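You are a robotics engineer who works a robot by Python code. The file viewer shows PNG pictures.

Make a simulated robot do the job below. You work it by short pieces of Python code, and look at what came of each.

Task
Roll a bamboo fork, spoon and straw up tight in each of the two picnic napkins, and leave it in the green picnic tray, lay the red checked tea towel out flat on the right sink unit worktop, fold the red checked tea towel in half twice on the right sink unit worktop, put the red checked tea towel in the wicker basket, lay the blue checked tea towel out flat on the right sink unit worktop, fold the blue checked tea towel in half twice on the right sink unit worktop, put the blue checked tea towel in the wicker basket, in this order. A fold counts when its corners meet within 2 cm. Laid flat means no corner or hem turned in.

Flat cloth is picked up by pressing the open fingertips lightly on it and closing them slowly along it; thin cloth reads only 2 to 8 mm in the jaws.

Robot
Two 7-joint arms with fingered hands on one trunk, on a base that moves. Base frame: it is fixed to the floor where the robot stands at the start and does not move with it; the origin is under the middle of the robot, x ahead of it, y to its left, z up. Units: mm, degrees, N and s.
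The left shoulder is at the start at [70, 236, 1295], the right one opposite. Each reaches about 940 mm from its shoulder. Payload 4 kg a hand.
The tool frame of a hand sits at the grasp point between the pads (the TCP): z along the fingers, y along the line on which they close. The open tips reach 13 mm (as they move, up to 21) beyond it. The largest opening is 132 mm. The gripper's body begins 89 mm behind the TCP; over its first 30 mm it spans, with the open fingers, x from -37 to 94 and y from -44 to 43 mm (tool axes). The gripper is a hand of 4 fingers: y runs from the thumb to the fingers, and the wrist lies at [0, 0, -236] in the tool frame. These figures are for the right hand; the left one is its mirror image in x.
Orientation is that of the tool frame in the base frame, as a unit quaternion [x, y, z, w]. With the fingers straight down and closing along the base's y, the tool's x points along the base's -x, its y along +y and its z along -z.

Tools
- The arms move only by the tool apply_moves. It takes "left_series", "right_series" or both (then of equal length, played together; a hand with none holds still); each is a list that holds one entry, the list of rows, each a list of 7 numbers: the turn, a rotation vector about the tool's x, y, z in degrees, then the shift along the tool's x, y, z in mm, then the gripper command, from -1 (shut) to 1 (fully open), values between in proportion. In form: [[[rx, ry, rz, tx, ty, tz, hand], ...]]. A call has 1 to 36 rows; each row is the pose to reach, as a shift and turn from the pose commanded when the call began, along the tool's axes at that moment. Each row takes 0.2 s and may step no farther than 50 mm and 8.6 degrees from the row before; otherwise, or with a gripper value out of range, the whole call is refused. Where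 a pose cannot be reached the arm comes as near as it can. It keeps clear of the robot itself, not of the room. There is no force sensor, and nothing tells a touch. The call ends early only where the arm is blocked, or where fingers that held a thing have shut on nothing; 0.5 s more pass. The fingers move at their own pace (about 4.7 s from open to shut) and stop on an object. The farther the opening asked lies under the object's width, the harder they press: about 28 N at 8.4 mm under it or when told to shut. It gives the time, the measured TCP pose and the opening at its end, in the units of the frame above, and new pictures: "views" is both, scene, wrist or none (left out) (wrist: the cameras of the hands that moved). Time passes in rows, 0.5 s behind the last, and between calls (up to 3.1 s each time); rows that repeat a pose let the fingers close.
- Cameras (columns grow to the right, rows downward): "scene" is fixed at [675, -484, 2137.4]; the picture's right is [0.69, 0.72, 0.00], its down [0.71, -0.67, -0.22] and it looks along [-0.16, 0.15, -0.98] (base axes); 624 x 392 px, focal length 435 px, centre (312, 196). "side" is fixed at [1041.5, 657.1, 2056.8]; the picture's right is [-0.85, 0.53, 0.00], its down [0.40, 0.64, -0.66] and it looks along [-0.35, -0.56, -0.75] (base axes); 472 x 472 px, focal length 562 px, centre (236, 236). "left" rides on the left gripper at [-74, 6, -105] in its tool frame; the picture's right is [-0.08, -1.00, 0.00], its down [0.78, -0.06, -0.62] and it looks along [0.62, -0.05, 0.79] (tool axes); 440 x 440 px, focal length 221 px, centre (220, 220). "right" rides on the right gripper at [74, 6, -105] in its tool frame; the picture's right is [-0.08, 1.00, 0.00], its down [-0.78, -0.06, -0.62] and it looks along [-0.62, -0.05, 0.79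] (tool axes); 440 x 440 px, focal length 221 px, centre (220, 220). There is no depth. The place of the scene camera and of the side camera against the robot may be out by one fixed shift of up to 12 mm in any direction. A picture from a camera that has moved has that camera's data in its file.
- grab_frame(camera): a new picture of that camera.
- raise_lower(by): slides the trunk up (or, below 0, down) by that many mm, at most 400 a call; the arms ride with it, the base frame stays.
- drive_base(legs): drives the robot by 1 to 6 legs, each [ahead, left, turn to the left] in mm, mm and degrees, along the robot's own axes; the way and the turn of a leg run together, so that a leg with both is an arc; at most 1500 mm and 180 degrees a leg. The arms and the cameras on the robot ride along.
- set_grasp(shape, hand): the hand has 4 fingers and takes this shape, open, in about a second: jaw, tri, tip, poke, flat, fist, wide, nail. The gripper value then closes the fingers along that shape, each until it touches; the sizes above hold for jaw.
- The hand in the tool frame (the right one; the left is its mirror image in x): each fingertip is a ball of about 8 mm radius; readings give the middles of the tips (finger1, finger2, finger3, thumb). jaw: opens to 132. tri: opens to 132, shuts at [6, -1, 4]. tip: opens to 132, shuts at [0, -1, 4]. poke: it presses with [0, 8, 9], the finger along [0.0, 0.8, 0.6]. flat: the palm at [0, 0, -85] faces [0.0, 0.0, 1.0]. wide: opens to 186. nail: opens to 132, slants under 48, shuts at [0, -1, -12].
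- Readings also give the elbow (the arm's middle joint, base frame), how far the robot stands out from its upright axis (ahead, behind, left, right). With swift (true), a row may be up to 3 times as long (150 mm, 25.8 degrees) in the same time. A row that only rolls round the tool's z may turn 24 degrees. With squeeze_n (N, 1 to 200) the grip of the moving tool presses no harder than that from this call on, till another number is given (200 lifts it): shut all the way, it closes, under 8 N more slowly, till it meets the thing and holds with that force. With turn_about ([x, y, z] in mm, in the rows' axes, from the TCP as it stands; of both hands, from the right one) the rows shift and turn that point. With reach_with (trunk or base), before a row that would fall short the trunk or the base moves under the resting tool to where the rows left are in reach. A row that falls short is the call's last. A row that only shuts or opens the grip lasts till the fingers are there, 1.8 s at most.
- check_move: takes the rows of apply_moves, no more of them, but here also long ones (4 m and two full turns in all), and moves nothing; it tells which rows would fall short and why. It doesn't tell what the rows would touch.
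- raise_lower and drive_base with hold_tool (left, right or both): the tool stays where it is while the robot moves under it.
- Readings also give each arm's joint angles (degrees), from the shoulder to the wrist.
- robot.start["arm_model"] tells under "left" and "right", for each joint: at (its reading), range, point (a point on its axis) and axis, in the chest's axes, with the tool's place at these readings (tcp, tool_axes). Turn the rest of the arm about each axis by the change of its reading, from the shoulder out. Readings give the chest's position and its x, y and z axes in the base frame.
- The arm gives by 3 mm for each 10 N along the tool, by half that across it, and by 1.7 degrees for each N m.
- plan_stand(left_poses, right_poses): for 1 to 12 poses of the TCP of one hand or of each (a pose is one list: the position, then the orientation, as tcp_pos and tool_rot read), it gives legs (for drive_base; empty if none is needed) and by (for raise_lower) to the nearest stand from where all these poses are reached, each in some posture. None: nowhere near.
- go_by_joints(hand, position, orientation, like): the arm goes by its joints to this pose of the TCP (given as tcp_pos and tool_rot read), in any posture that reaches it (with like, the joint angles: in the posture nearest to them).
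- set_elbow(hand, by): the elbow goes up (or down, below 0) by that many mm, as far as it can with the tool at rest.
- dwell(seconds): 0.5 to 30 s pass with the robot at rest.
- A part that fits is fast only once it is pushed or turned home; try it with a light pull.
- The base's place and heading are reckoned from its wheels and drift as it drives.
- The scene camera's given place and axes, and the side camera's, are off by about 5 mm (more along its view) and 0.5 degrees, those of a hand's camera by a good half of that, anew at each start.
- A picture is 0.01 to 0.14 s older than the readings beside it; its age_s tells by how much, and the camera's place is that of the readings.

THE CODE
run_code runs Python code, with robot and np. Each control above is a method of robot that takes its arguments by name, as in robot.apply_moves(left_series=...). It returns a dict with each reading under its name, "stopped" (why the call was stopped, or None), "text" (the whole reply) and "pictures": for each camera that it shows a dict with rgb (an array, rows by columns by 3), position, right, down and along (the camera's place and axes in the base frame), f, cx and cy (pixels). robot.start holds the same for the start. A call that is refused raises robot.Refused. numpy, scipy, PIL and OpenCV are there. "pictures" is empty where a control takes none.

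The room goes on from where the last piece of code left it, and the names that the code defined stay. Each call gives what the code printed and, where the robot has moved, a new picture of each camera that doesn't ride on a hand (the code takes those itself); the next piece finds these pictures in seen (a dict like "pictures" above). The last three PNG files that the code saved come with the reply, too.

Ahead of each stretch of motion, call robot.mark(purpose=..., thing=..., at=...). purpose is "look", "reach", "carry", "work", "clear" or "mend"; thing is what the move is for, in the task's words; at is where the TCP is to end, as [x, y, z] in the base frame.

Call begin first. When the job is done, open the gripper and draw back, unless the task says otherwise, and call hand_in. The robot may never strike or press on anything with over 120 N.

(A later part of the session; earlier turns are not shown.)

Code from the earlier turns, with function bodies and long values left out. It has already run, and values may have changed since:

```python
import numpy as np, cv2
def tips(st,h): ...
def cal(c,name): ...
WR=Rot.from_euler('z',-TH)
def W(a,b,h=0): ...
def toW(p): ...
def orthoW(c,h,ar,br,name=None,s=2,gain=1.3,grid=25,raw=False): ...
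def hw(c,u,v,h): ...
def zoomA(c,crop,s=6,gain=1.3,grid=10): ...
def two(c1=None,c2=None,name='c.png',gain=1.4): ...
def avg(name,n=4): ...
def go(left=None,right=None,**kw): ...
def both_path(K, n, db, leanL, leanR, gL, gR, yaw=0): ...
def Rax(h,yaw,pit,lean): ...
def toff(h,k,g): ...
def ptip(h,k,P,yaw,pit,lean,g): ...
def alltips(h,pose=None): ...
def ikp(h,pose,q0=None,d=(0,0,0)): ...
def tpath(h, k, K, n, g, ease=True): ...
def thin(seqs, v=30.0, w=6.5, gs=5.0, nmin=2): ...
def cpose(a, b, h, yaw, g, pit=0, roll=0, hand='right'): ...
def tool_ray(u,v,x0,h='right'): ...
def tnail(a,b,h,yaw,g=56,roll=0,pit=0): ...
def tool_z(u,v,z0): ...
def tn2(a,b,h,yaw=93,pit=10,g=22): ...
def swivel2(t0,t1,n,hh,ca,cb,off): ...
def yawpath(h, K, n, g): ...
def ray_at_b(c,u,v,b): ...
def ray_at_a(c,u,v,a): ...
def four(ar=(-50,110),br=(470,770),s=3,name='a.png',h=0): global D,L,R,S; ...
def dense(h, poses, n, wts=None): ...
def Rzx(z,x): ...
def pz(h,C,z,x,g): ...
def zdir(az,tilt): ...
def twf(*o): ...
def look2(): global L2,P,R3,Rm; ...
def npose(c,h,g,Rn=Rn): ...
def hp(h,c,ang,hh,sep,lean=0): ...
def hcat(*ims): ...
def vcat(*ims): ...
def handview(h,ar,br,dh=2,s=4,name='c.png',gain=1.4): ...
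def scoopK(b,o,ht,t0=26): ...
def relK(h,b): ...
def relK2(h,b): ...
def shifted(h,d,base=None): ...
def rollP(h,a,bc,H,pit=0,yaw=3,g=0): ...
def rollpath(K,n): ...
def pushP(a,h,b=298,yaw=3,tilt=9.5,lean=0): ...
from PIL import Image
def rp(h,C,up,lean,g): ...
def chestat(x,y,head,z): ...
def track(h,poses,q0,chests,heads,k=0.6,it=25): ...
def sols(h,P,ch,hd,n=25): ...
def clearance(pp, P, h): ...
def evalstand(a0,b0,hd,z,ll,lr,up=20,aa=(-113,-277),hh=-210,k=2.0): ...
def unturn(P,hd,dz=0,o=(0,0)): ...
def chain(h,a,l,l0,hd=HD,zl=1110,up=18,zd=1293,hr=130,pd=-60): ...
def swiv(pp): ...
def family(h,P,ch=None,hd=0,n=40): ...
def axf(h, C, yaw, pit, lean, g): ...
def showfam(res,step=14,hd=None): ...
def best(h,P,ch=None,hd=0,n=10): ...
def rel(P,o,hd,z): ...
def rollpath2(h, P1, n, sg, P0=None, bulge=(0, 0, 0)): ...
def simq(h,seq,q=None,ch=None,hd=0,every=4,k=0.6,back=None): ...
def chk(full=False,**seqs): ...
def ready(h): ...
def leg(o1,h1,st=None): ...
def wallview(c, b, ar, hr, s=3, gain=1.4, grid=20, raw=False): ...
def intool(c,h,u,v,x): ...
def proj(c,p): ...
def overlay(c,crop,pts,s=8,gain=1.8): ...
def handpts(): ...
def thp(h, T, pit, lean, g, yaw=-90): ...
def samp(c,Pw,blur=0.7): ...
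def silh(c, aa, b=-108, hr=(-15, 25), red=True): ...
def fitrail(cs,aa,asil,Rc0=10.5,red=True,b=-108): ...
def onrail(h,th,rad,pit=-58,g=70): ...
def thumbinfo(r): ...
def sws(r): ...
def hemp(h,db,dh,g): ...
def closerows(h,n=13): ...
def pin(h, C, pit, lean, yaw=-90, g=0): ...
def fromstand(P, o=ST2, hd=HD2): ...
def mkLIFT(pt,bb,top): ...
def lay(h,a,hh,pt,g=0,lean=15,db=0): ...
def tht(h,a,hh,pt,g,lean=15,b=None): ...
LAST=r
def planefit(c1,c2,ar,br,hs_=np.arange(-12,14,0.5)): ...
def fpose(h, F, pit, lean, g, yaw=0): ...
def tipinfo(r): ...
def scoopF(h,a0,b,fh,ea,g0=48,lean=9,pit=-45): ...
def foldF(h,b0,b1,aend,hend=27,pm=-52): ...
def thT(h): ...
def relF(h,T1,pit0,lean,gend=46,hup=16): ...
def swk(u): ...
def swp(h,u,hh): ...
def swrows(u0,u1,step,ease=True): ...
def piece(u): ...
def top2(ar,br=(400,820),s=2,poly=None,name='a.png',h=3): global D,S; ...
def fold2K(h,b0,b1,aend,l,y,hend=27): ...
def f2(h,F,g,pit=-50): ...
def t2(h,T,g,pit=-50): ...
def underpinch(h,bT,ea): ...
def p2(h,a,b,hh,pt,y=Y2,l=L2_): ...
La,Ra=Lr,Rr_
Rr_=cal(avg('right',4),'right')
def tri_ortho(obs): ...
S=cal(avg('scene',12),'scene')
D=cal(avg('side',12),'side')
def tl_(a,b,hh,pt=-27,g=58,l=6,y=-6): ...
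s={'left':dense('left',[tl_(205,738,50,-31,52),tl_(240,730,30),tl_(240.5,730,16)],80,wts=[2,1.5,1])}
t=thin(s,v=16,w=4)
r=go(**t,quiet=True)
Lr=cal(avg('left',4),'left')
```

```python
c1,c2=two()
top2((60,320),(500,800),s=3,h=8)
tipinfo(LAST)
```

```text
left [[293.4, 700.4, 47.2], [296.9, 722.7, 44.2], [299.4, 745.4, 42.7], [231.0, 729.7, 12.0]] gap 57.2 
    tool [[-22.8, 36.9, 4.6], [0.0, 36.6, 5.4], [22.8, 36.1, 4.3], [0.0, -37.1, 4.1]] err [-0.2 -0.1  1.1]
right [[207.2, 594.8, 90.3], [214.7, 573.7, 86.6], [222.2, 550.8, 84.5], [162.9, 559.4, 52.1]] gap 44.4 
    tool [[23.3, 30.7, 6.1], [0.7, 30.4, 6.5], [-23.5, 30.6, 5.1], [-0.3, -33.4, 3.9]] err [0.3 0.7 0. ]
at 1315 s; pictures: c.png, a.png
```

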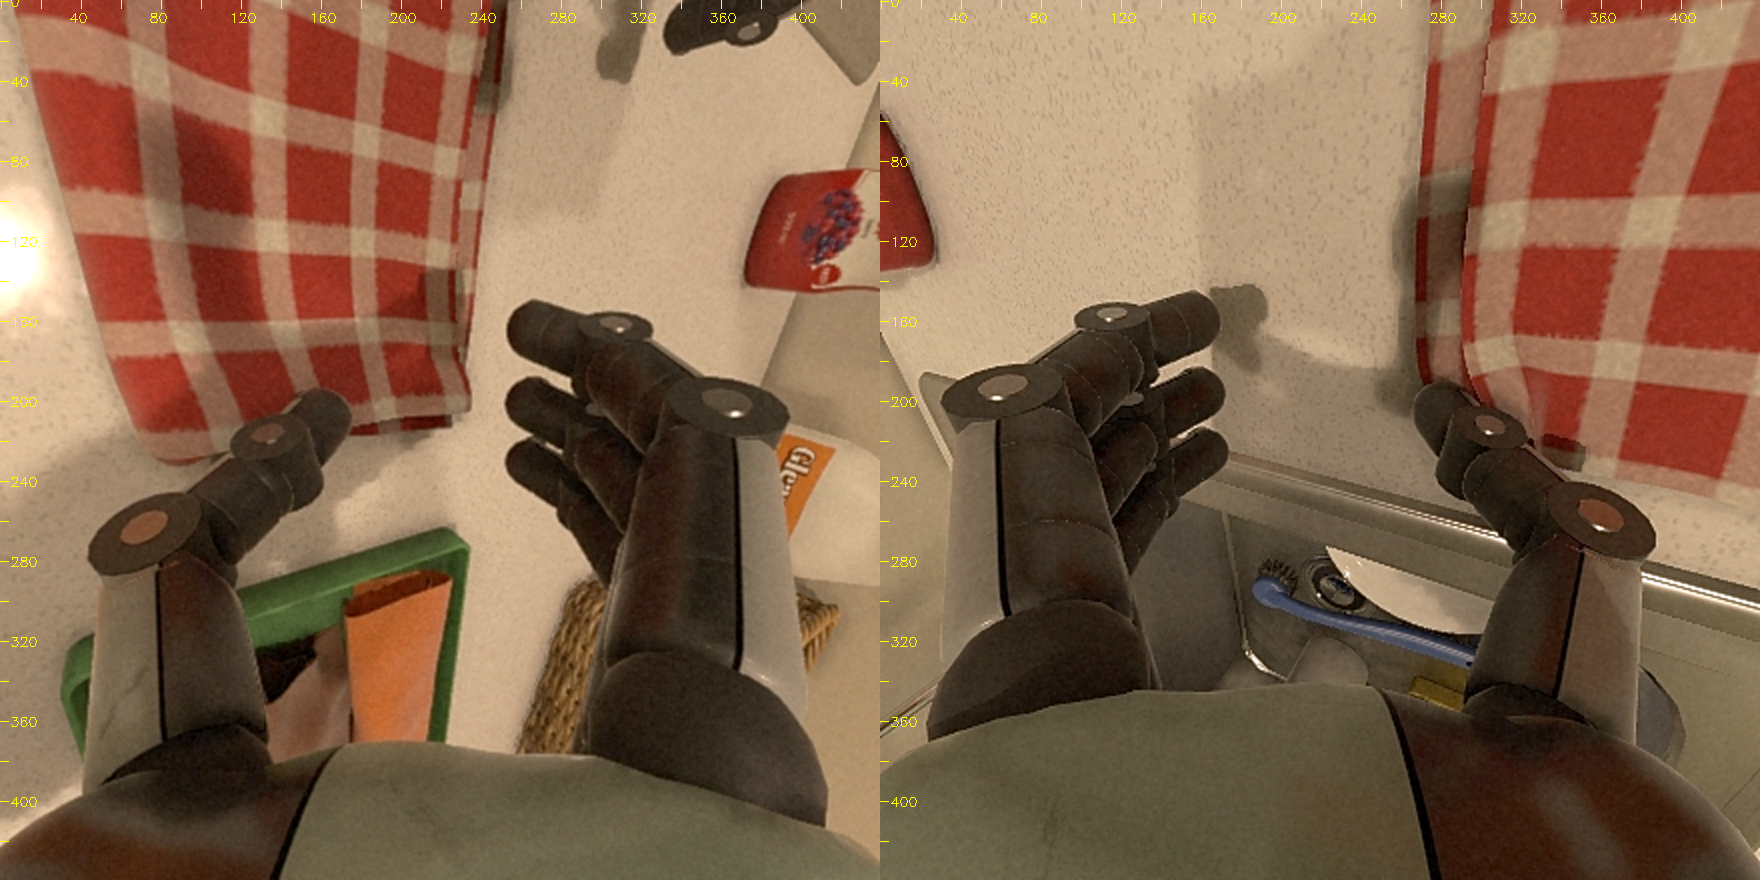

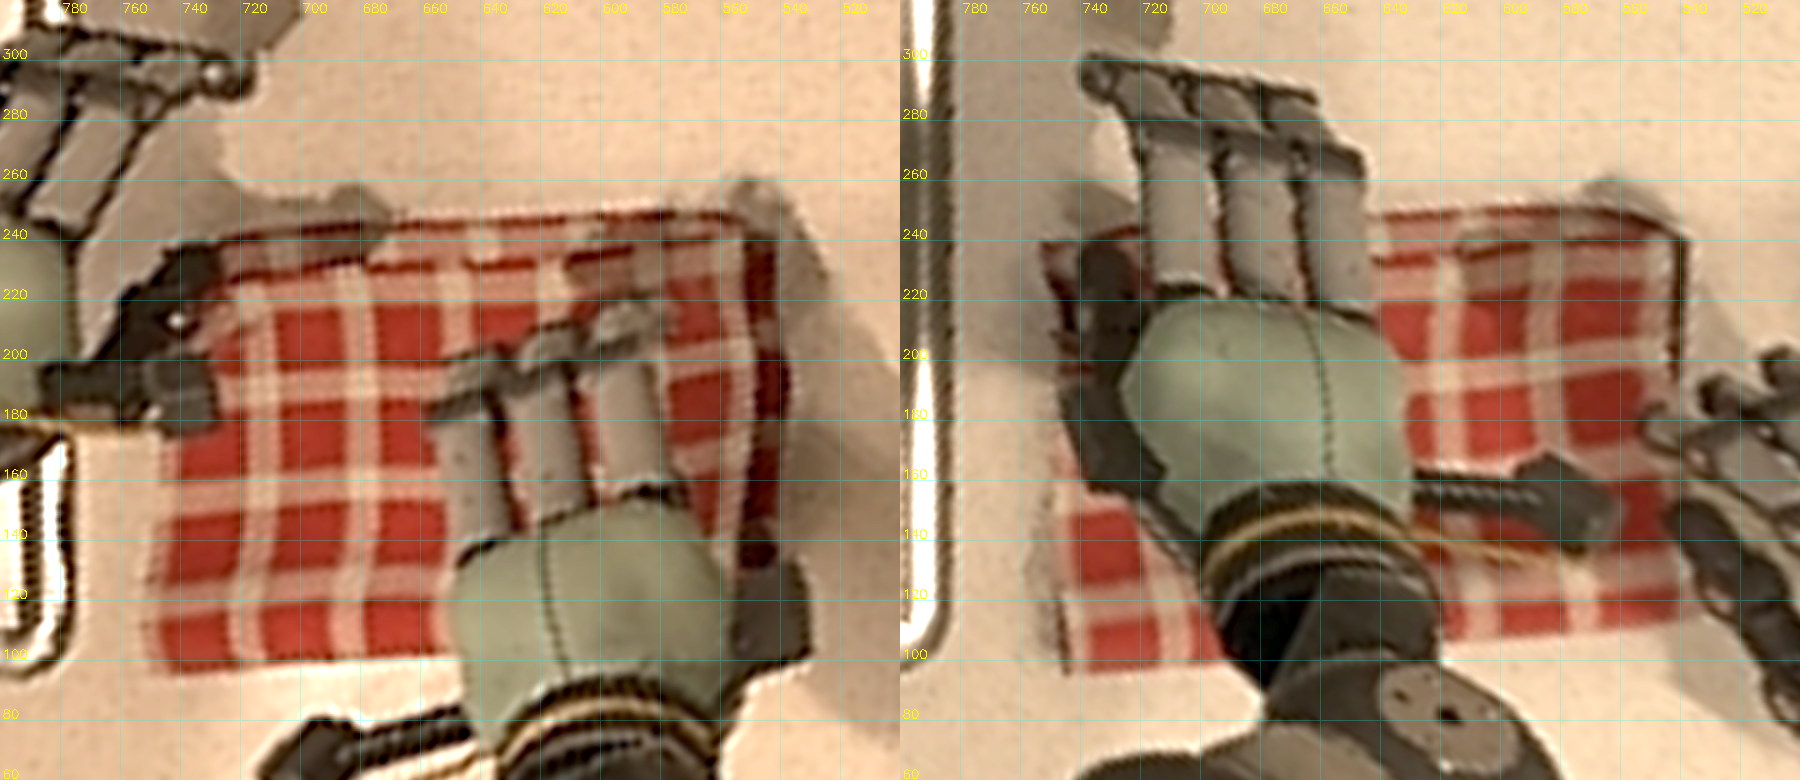

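```python
robot.mark(purpose='mend',thing='red checked tea towel',at=list(W(200,738,17)))
r=go(left=[tl_(229.5,730,13),tl_(230,731,17),tl_(230,734,22)])
c1,c2=two(); tipinfo(r)
Image.fromarray(np.hstack([zoomA(c2,(250,150,400,300),6,1.5),zoomA(c1,(200,0,350,150),6,1.5)])).save('b.png')
```

```text
left W [262.1 730.3  44.3] err [-0.7 -0.6  1. ] rot err [ 0.  -0.2 -0. ] gap 57.4 jaw
   tips [[-22.8, 36.9, 4.6], [0.0, 36.6, 5.4], [23.1, 37.2, 4.7], [-0.2, -38.8, 4.1]] tip h [59.2 56.1 54.8 23.1]
   q [36.9, 18.3, -31.7, 80.8, -64.9, -58.5, 88.7] elbow [318.6, 400.0, 1150.0]
t 1315.9 chest [-4.4, 106.5, 1401.2] stopped None
left [[293.4, 703.8, 59.2], [296.9, 726.1, 56.1], [300.7, 748.9, 54.8], [229.5, 733.1, 23.1]] gap 57.4 
    tool [[-22.8, 36.9, 4.6], [0.0, 36.6, 5.4], [23.1, 37.2, 4.7], [-0.2, -38.8, 4.1]] err [-0.7 -0.6  1. ]
right [[207.2, 594.8, 90.2], [214.7, 573.7, 86.5], [222.2, 550.8, 84.4], [162.9, 559.4, 52.0]] gap 44.4 
    tool [[23.3, 30.7, 6.1], [0.7, 30.4, 6.5], [-23.5, 30.6, 5.1], [-0.3, -33.4, 3.9]] err [ 0.3  0.7 -0.1]
at 1316 s; pictures: scene, side, c.png, b.png
```

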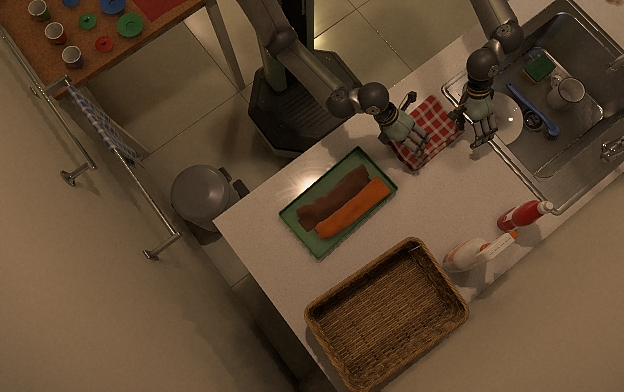

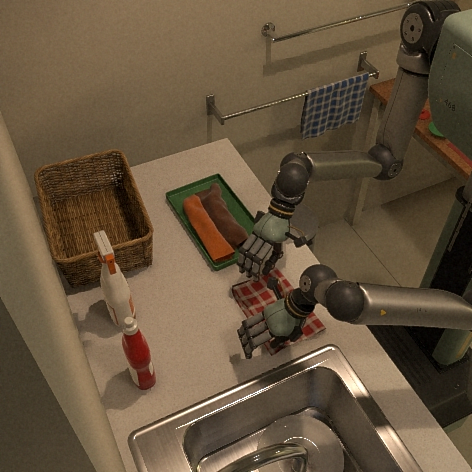

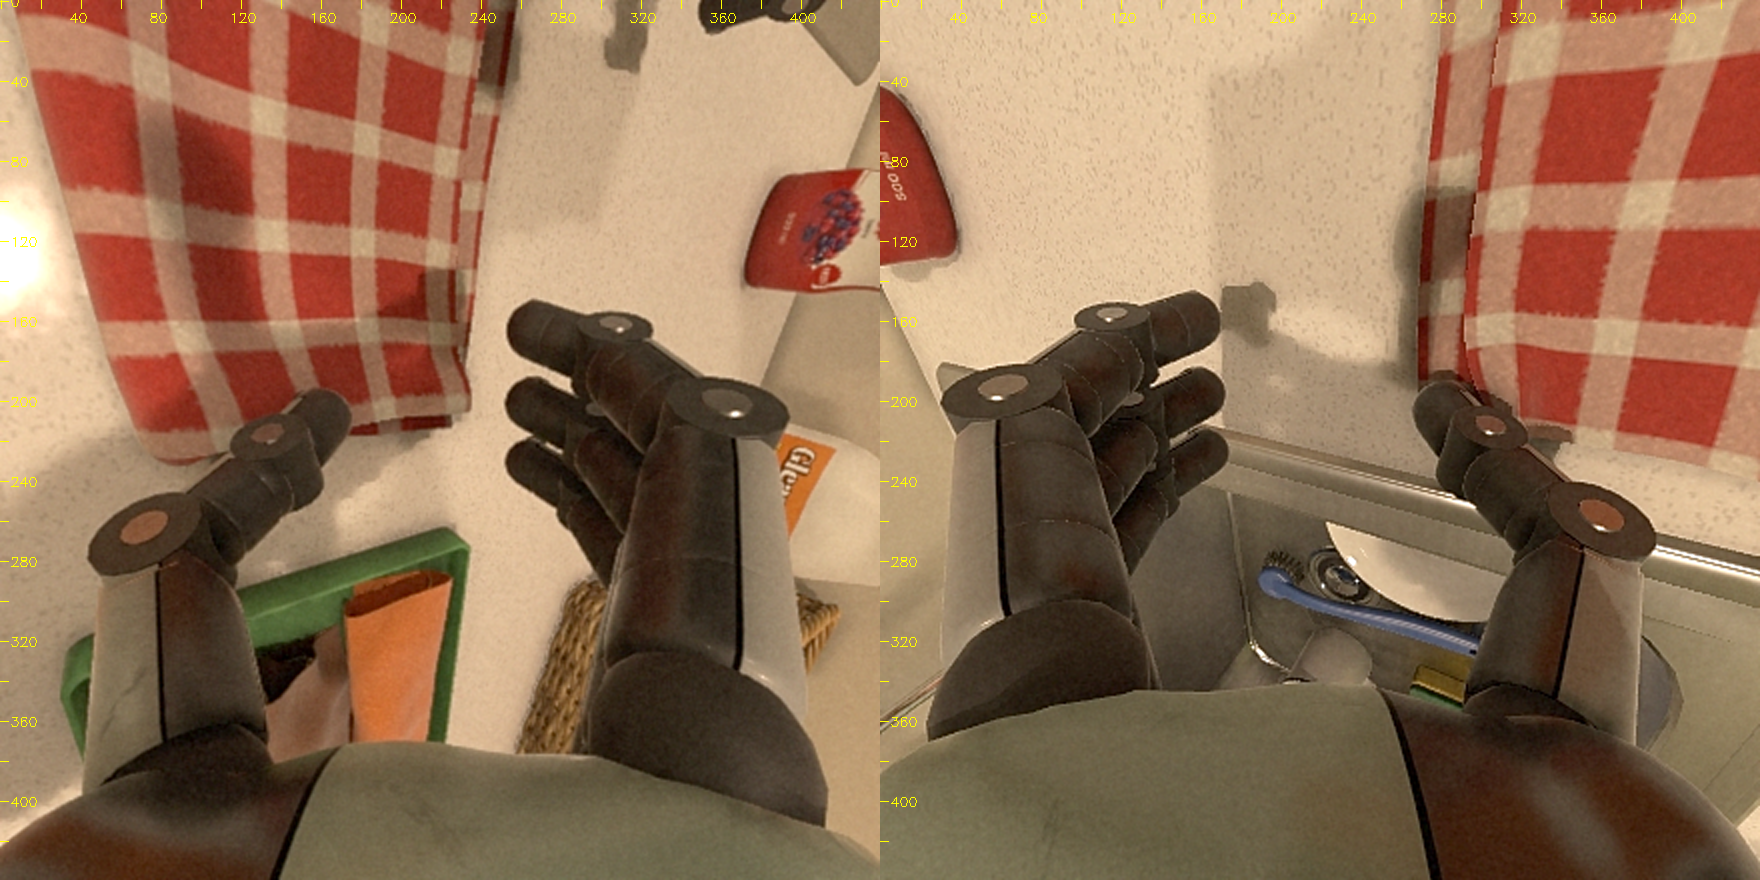

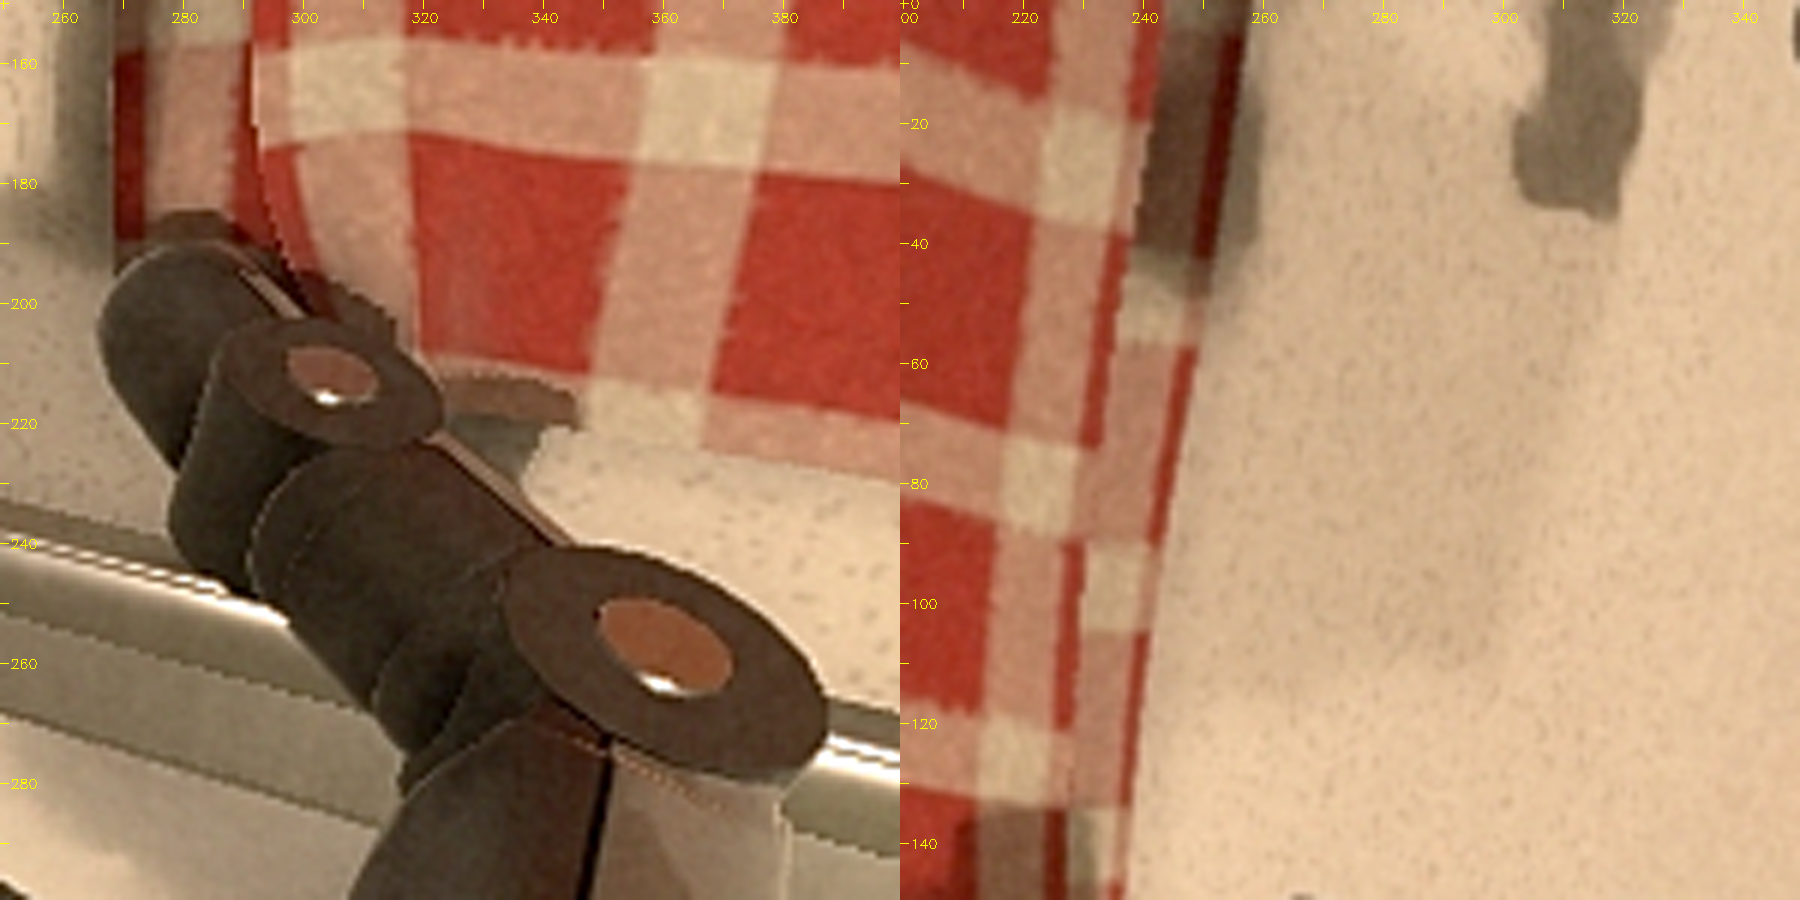

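```python
r=go(left=dense('left',[tl_(230,750,27),tl_(218,772,26)],5))
c1,c2=two(); c2=avg('left',4)
Image.fromarray(zoomA(c2,(250,90,420,240),8,1.5)).save('b.png'); cA=c2
```

```text
left W [249.9 769.2  47.7] err [-0.9  0.2  0.4] rot err [ 0.  -0.  -0.2] gap 57.4 jaw
   tips [[-22.8, 36.9, 4.6], [0.0, 36.6, 5.4], [23.1, 37.2, 4.7], [-0.3, -38.1, 3.6]] tip h [62.5 59.5 58.2 27.3]
   q [34.4, 22.3, -28.0, 85.0, -69.3, -56.8, 90.4] elbow [307.2, 426.1, 1146.9]
t 1317.3 chest [-4.6, 106.9, 1401.2] stopped None
at 1317 s; pictures: scene, side, c.png, b.png
```

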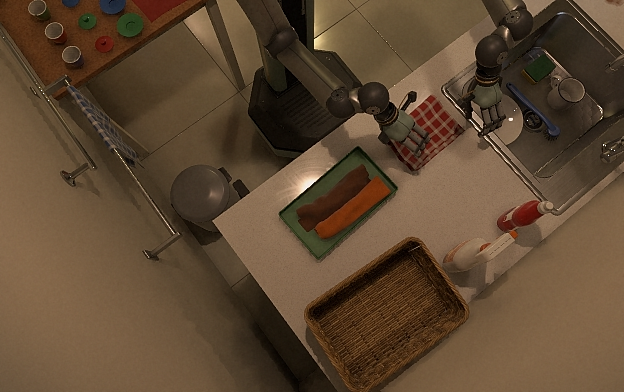

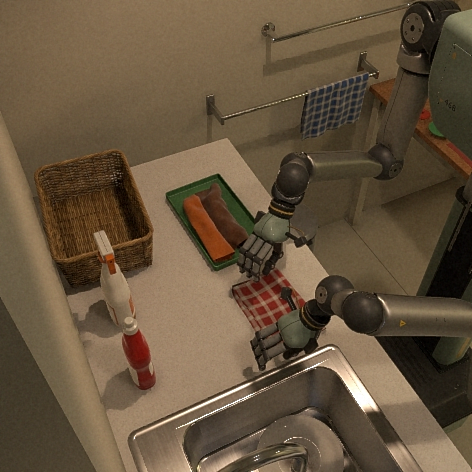

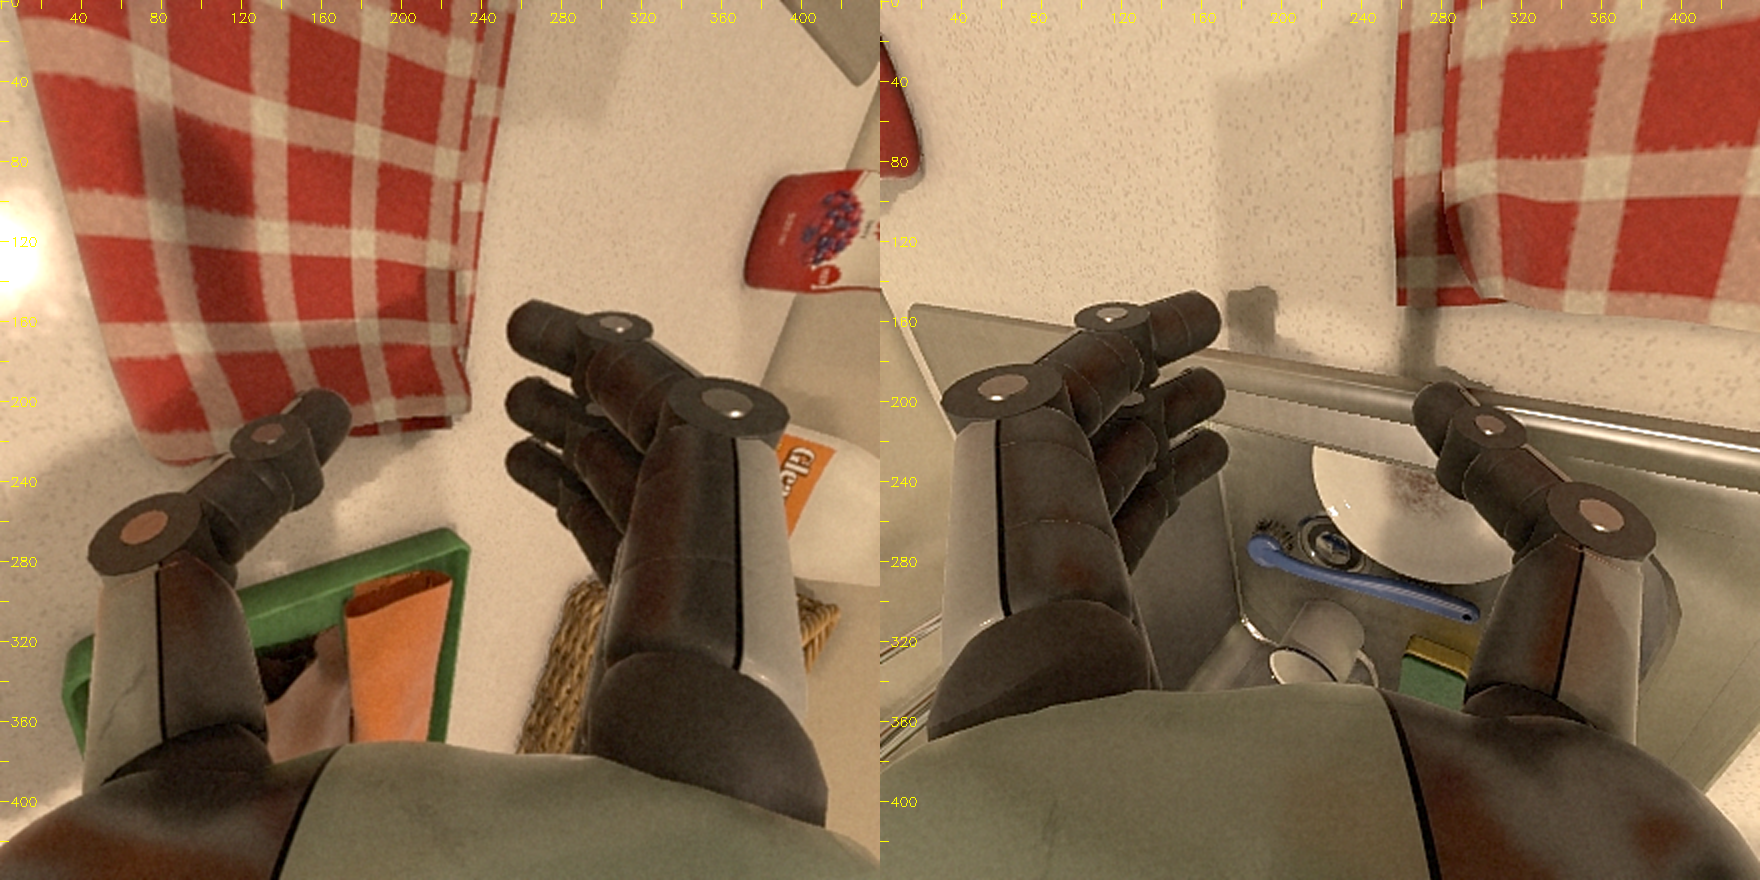

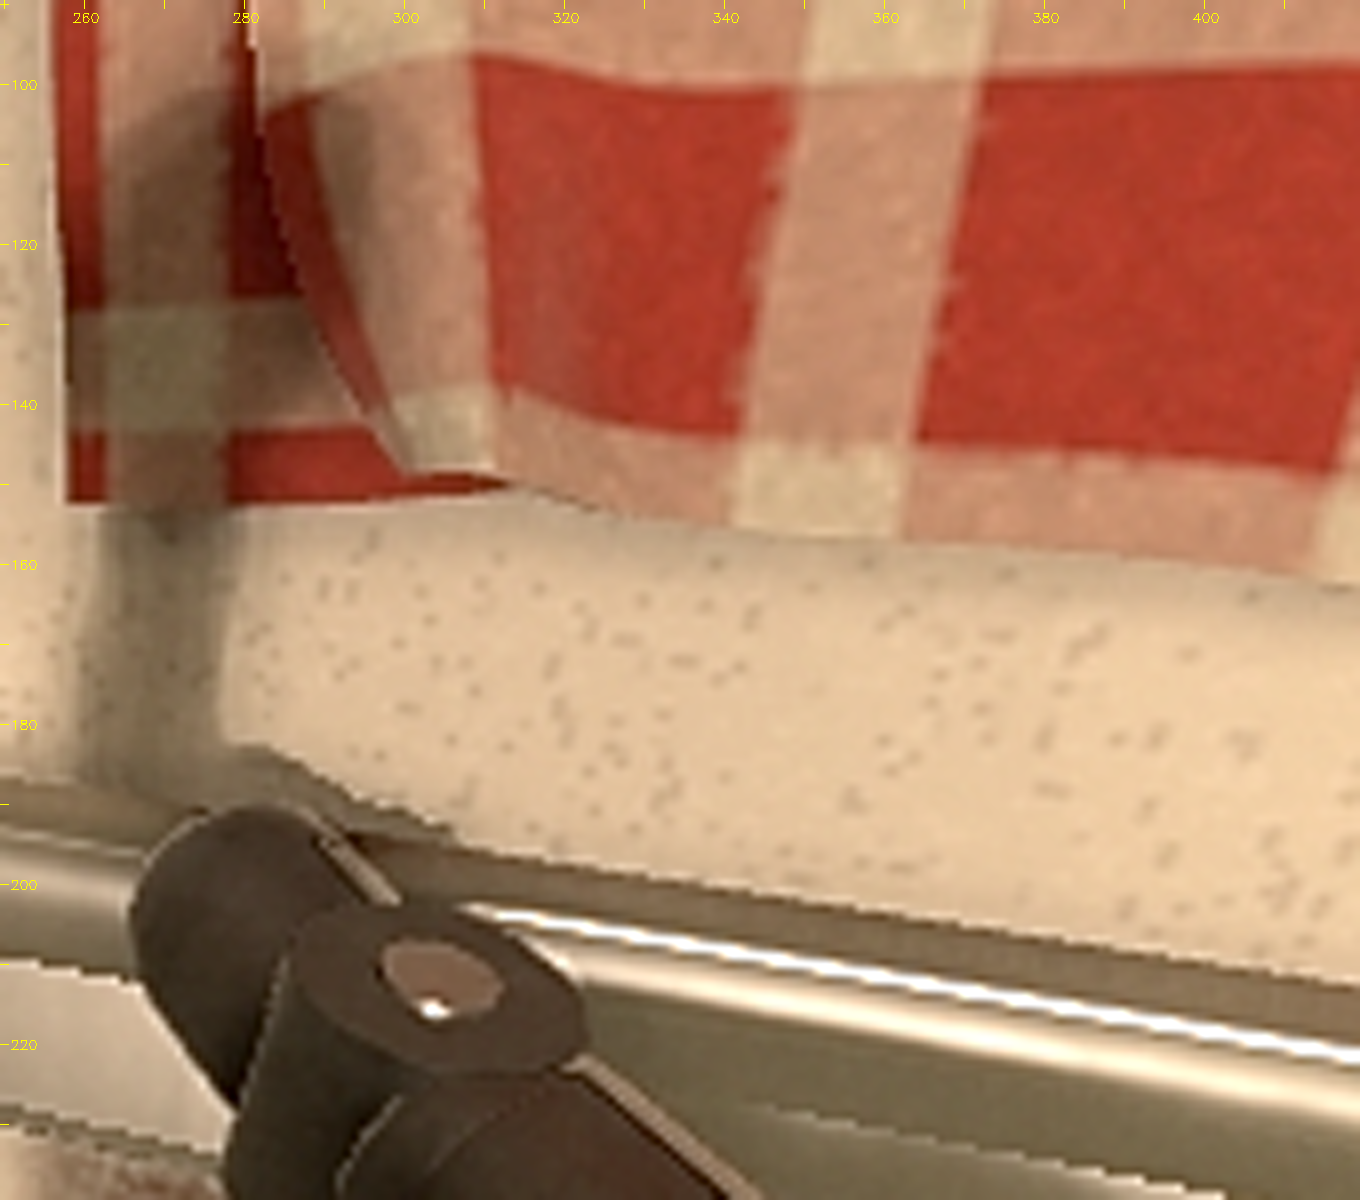

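```python
print(toW(cA['position']).round(1))
for nm,(u,v) in dict(C=(257.5,152),Dtip=(300,148),Dedge=(283,104),Cedge=(256,100),Dhem1=(312,149),Dhem2=(325,153.5),Dhem3=(342,155.5),Dhem4=(400,161)).items():
    print(nm,[hw(cA,u,v,h)[:2].tolist() for h in(4,8,12,16,20)])
top2((160,280),(680,800),s=7,h=8)
```

```text
[198.  711.9 149.9]
C [[243.0, 744.9], [241.8, 744.0], [240.5, 743.1], [239.3, 742.2], [238.1, 741.3]]
Dtip [[216.4, 740.3], [215.9, 739.6], [215.4, 738.8], [214.9, 738.0], [214.4, 737.2]]
Dedge [[229.6, 716.6], [228.7, 716.4], [227.9, 716.3], [227.0, 716.2], [226.1, 716.1]]
Cedge [[246.1, 714.4], [244.7, 714.3], [243.4, 714.3], [242.1, 714.2], [240.8, 714.1]]
Dhem1 [[209.5, 740.4], [209.2, 739.6], [208.9, 738.8], [208.6, 738.1], [208.3, 737.3]]
Dhem2 [[202.0, 742.4], [201.9, 741.6], [201.8, 740.7], [201.7, 739.9], [201.5, 739.1]]
Dhem3 [[192.9, 742.8], [193.1, 741.9], [193.2, 741.1], [193.3, 740.2], [193.5, 739.4]]
Dhem4 [[165.5, 743.2], [166.4, 742.3], [167.3, 741.5], [168.2, 740.6], [169.1, 739.7]]
at 1317 s; pictures: a.png
```

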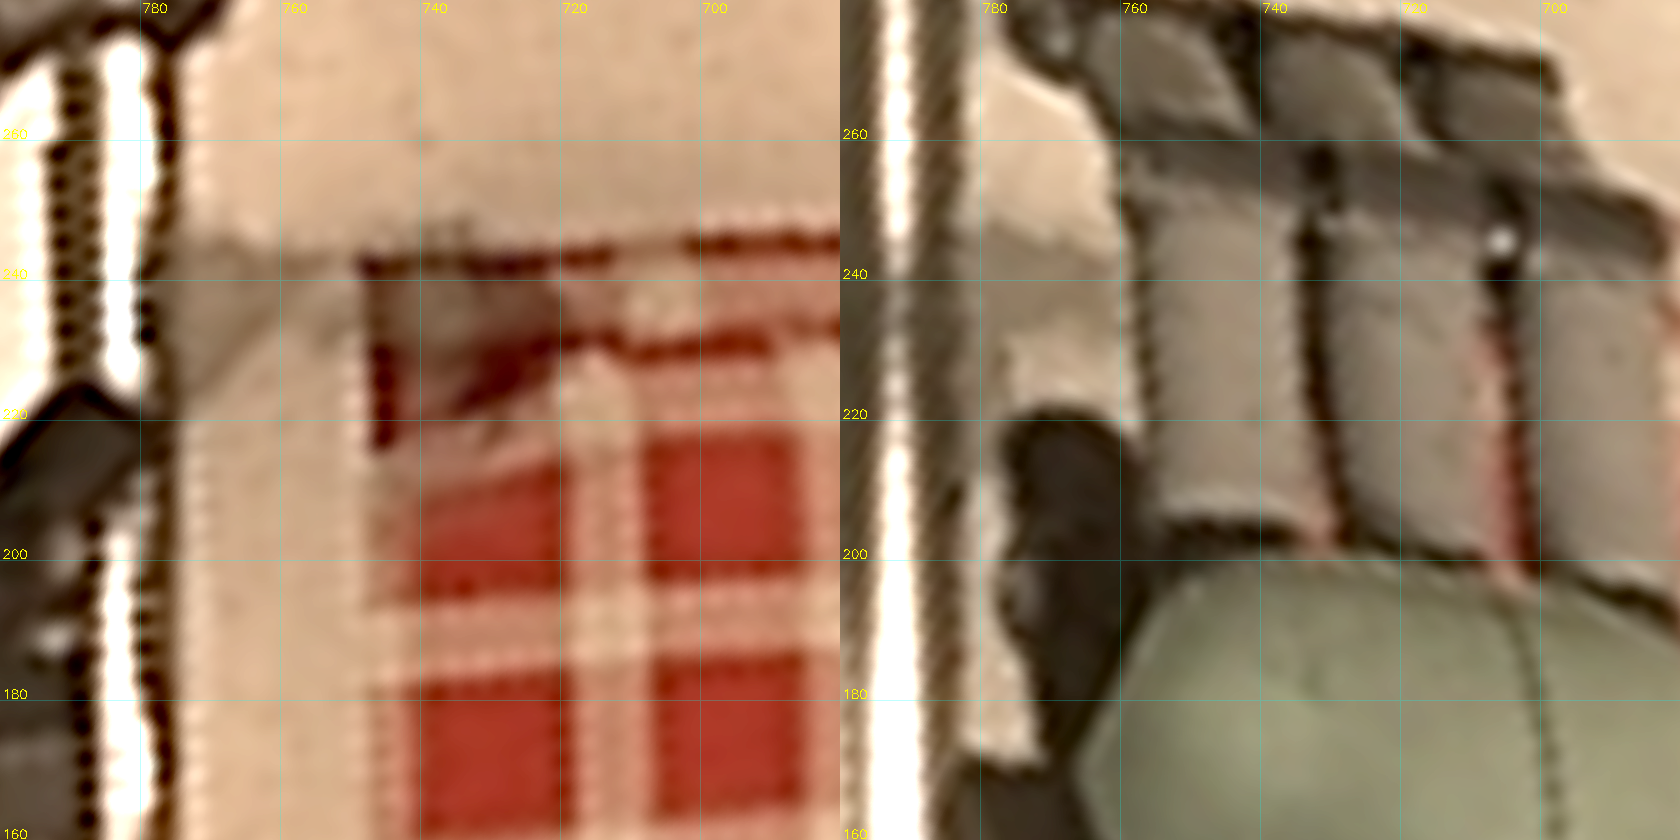

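```python
cP=dict(cA); cP['position']=np.array(cA['position'])+WR.apply([12.2,-38.9,-3.4])
for nm,p,q in [('sq near/hem',(347.5,213),(342,144.5)),('sq far/hem',(319.5,208.5),(311.5,138)),('sq far/in',(318,171),(308.5,96.5)),('sq near/in',(353,176.5),(349,100.5)),('edge',(293,174.5),(282.5,104)),('hem2',(347,222),(341,155.5)),('sq2',(368,215),(364,145)),('sq2in',(376,177.5),(371,99.5))]:
    print(nm,twf((cP,*p),(cA,*q)))
```

```text
sq near/hem (array([194.5, 736.8,   4.5]), [0.1, 0.1])
sq far/hem (array([210.2, 732.9,  13.5]), [0.2, 0.2])
sq far/in (array([216. , 712.9,   5.3]), [0.1, 0.1])
sq near/in (array([196.3, 715.3,   0. ]), [0.4, 0.4])
edge (array([229.6, 716.5,   6. ]), [0.1, 0.1])
hem2 (array([193.5, 742.5,   5.1]), [0.0, 0.0])
sq2 (array([183.6, 736.5,   2.9]), [0.1, 0.1])
sq2in (array([ 1.857e+02,  7.147e+02, -5.000e-01]), [0.3, 0.3])
at 1317 s; pictures: none, as the robot has not moved
```

```python
def proj(c,p):
    q=np.array(p)-c['position']; w=q@c['along']; return np.array([c['cx']+c['f']*(q@c['right'])/w, c['cy']+c['f']*(q@c['down'])/w])
T=tips(LAST,'left'); print(toW(T).round(1)); print([proj(cA,t).round(1) for t in T], 221*8/((T[3]-cA['position'])@cA['along']))
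print(hw(cA,279,204.5,27.3))
P1=[tl_(226,755,31,pt=-22),tl_(224,736,30,pt=-17),tl_(214,735,28.5,pt=-17)]
print(chk(left=dense('left',P1,7)))
```

```text
[[281.2 742.7  62.5]
 [284.7 765.1  59.5]
 [288.4 787.9  58.2]
 [217.6 771.8  27.3]]
[array([152.6, 164.6]), array([157.8, 200.4]), array([160. , 230.8]), array([283.2, 209.5])] 13.348210871100648
[220.4 769.   27.3]
OK
at 1317 s; pictures: scene, side
```

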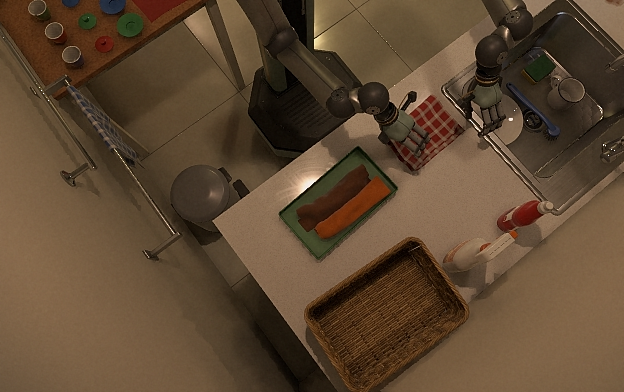

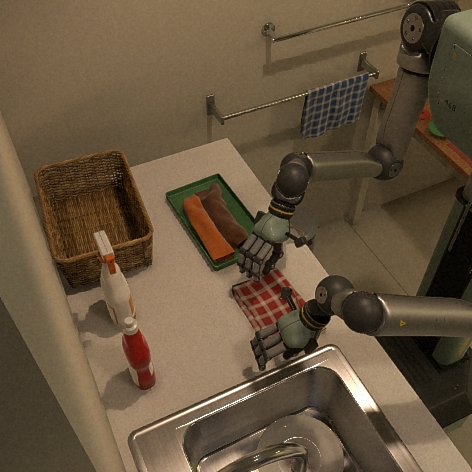

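```python
P1=dense('left',[tl_(226,756,32,pt=-22),tl_(222,739,31.5,pt=-17),tl_(211,738,29,pt=-17)],7)+[tl_(a,738,h,pt=-17) for a,h in[(207,27.3),(204,25),(202,22.5),(201,20),(201,18.5)]]
r=go(left=P1)
c1,c2=two(); c2=avg('left',4)
Image.fromarray(zoomA(c2,(210,130,380,280),8,1.5)).save('b.png')
```

```text
left W [236.4 734.8  34.5] err [-0.6  0.1  0.8] rot err [-0.2 -0.1  0. ] gap 57.2 jaw
   tips [[-22.8, 36.9, 4.6], [0.0, 36.6, 5.4], [23.1, 37.2, 4.7], [-0.3, -38.1, 3.6]] tip h [43.3 40.2 38.7 19.9]
   q [44.1, 17.9, -36.4, 73.6, -80.5, -53.3, 104.1] elbow [348.0, 392.0, 1176.9]
t 1320.2 chest [-4.3, 106.4, 1401.2] stopped None
at 1320 s; pictures: scene, side, c.png, b.png
```

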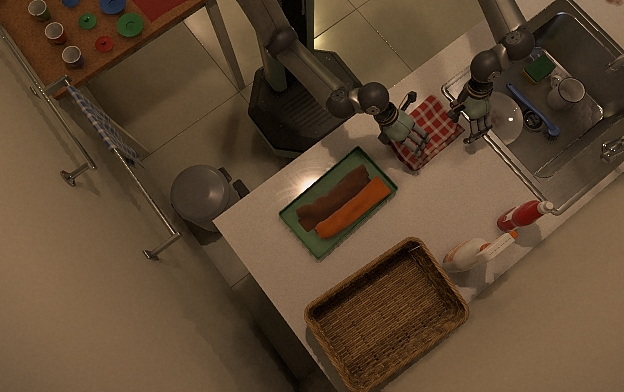

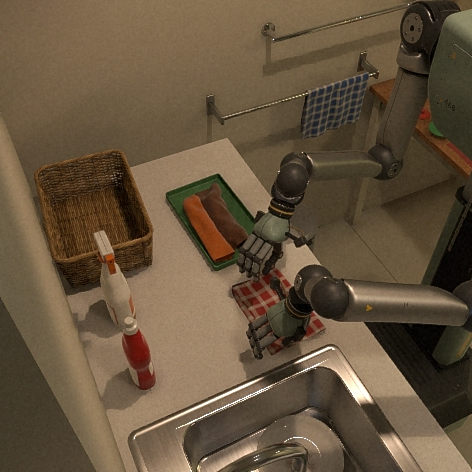

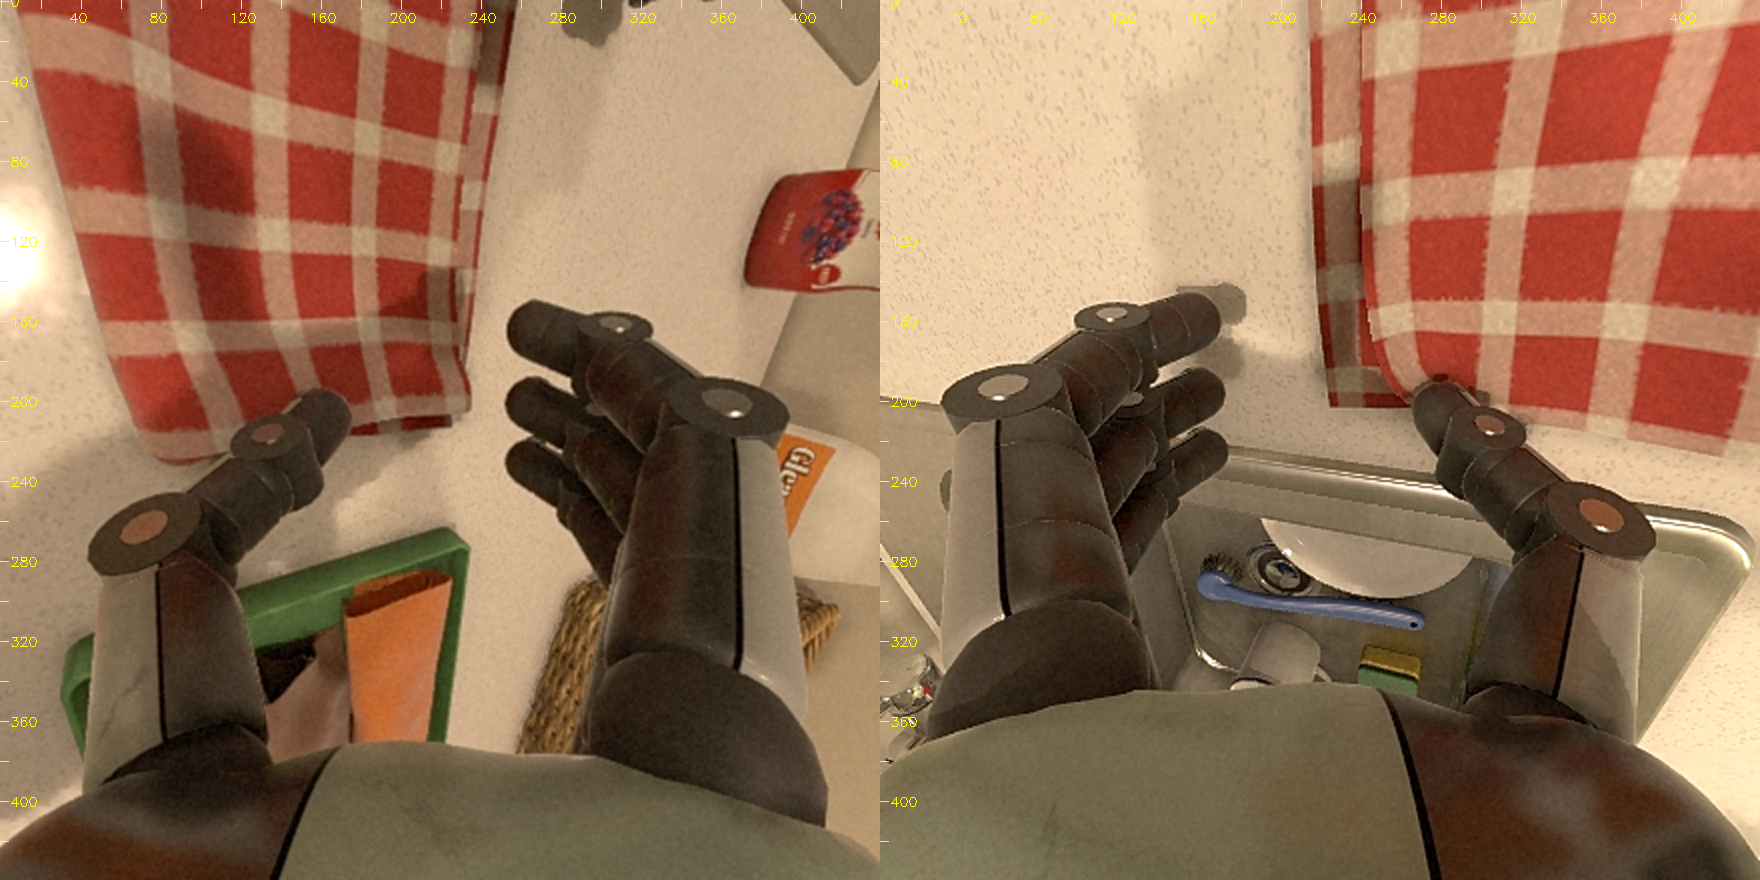

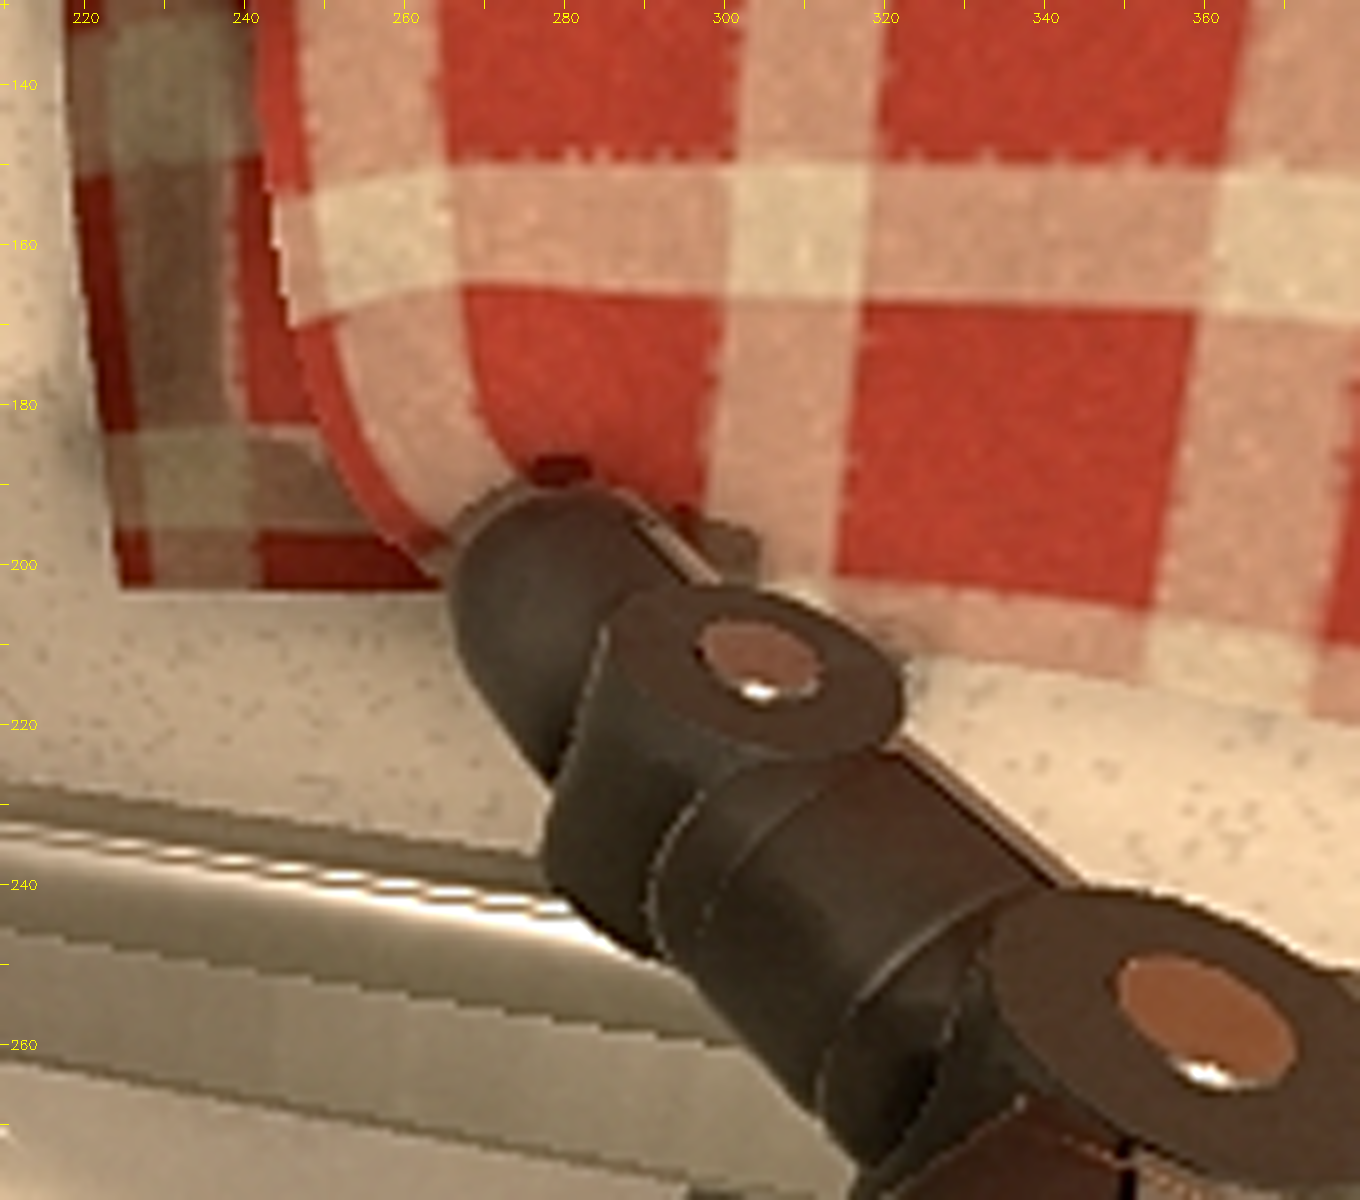

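```python
cB=c2; print(toW(cB['position']).round(1))
for nm,(u,v) in dict(C=(224.3,203),Dtip=(265,203),Dedge=(246,170),Dedge0=(241,130),Cedge=(218.5,152),s2hem=(314,201.5),s3hem=(353,205.5),s2in=(300,166.5),s1in=(267,165)).items():
    print(nm,[hw(cB,u,v,h)[:2].tolist() for h in(0,4,8,12)])
print([proj(cB,W(203.5,735,h)).round(1) for h in(20,12,9)])
for nm,p,q in [('C',(224.3,203),(257.5,152)),('sq2',(314,201.5),(364,145)),('sq3',(353,205.5),(414,148.5)),('s2in',(300,166.5),(349,100.5)),('sq2in',(317.5,167),(371,99.5)),('s1in',(267,165),(308.5,96.5)),('Cx',(238.5,183),(277.5,127)),]:
    print(nm,twf((cB,*p),(cA,*q)))
```

```text
[202.7 675.5 142.6]
C [[243.6, 747.6], [242.4, 745.6], [241.3, 743.6], [240.1, 741.5]]
Dtip [[213.9, 744.1], [213.6, 742.2], [213.3, 740.3], [213.0, 738.4]]
Dedge [[228.2, 721.5], [227.5, 720.2], [226.8, 718.9], [226.1, 717.6]]
Dedge0 [[232.2, 696.6], [231.4, 696.0], [230.6, 695.4], [229.8, 694.8]]
Cedge [[247.1, 710.5], [245.8, 709.6], [244.6, 708.6], [243.3, 707.6]]
s2hem [[182.6, 739.4], [183.2, 737.6], [183.8, 735.8], [184.3, 734.0]]
s3hem [[159.7, 739.6], [160.9, 737.8], [162.1, 736.0], [163.3, 734.2]]
s2in [[194.7, 717.0], [195.0, 715.8], [195.2, 714.6], [195.4, 713.5]]
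s1in [[214.8, 717.3], [214.4, 716.1], [214.1, 714.9], [213.8, 713.8]]
[array([280. , 205.3]), array([280.8, 199.7]), array([281.1, 197.8])]
C (array([241.9, 744.2,   6.8]), [0.2, 0.2])
sq2 (array([184. , 735.5,   8.7]), [0.1, 0.1])
sq3 (array([162.6, 735.7,   8.7]), [0.3, 0.3])
s2in (array([195.6, 714.9,   7.4]), [0.5, 0.5])
sq2in (array([186.1, 714.5,   7.6]), [0.5, 0.5])
s1in (array([214.1, 712.7,  15.7]), [0.6, 0.6])
Cx (array([231.5, 728.9,   5.3]), [0.4, 0.4])
at 1320 s; pictures: none, as the robot has not moved
```

```python
r=go(left=[tl_(a,738,h,pt=-17) for a,h in[(201,17),(203,16.5),(205.5,16.5),(208,16.5),(210,16.5)]])
c2=avg('left',4); tipinfo(r)
Image.fromarray(zoomA(c2,(210,130,380,280),8,1.5)).save('b.png')
```

```text
left W [245.5 734.6  32.7] err [-0.4 -0.   1. ] rot err [-0.  -0.1 -0.2] gap 57.2 jaw
   tips [[-22.8, 36.9, 4.6], [0.0, 36.6, 5.4], [23.1, 37.2, 4.7], [-0.3, -38.1, 3.6]] tip h [41.5 38.3 36.7 18.2]
   q [45.1, 17.3, -36.8, 71.0, -78.6, -52.9, 101.8] elbow [352.0, 387.9, 1180.9]
t 1321.4 chest [-4.1, 106.4, 1401.2] stopped None
left [[278.9, 707.9, 41.5], [281.9, 730.3, 38.3], [285.3, 753.1, 36.7], [210.3, 737.5, 18.2]] gap 57.2 
    tool [[-22.8, 36.9, 4.6], [0.0, 36.6, 5.4], [23.1, 37.2, 4.7], [-0.3, -38.1, 3.6]] err [-0.4 -0.   1. ]
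right [[207.2, 594.8, 90.2], [214.7, 573.7, 86.5], [222.2, 550.8, 84.4], [162.9, 559.4, 52.0]] gap 44.4 
    tool [[23.3, 30.7, 6.1], [0.7, 30.4, 6.5], [-23.5, 30.6, 5.1], [-0.3, -33.4, 3.9]] err [ 0.3  0.7 -0.1]
at 1321 s; pictures: scene, side, b.png
```

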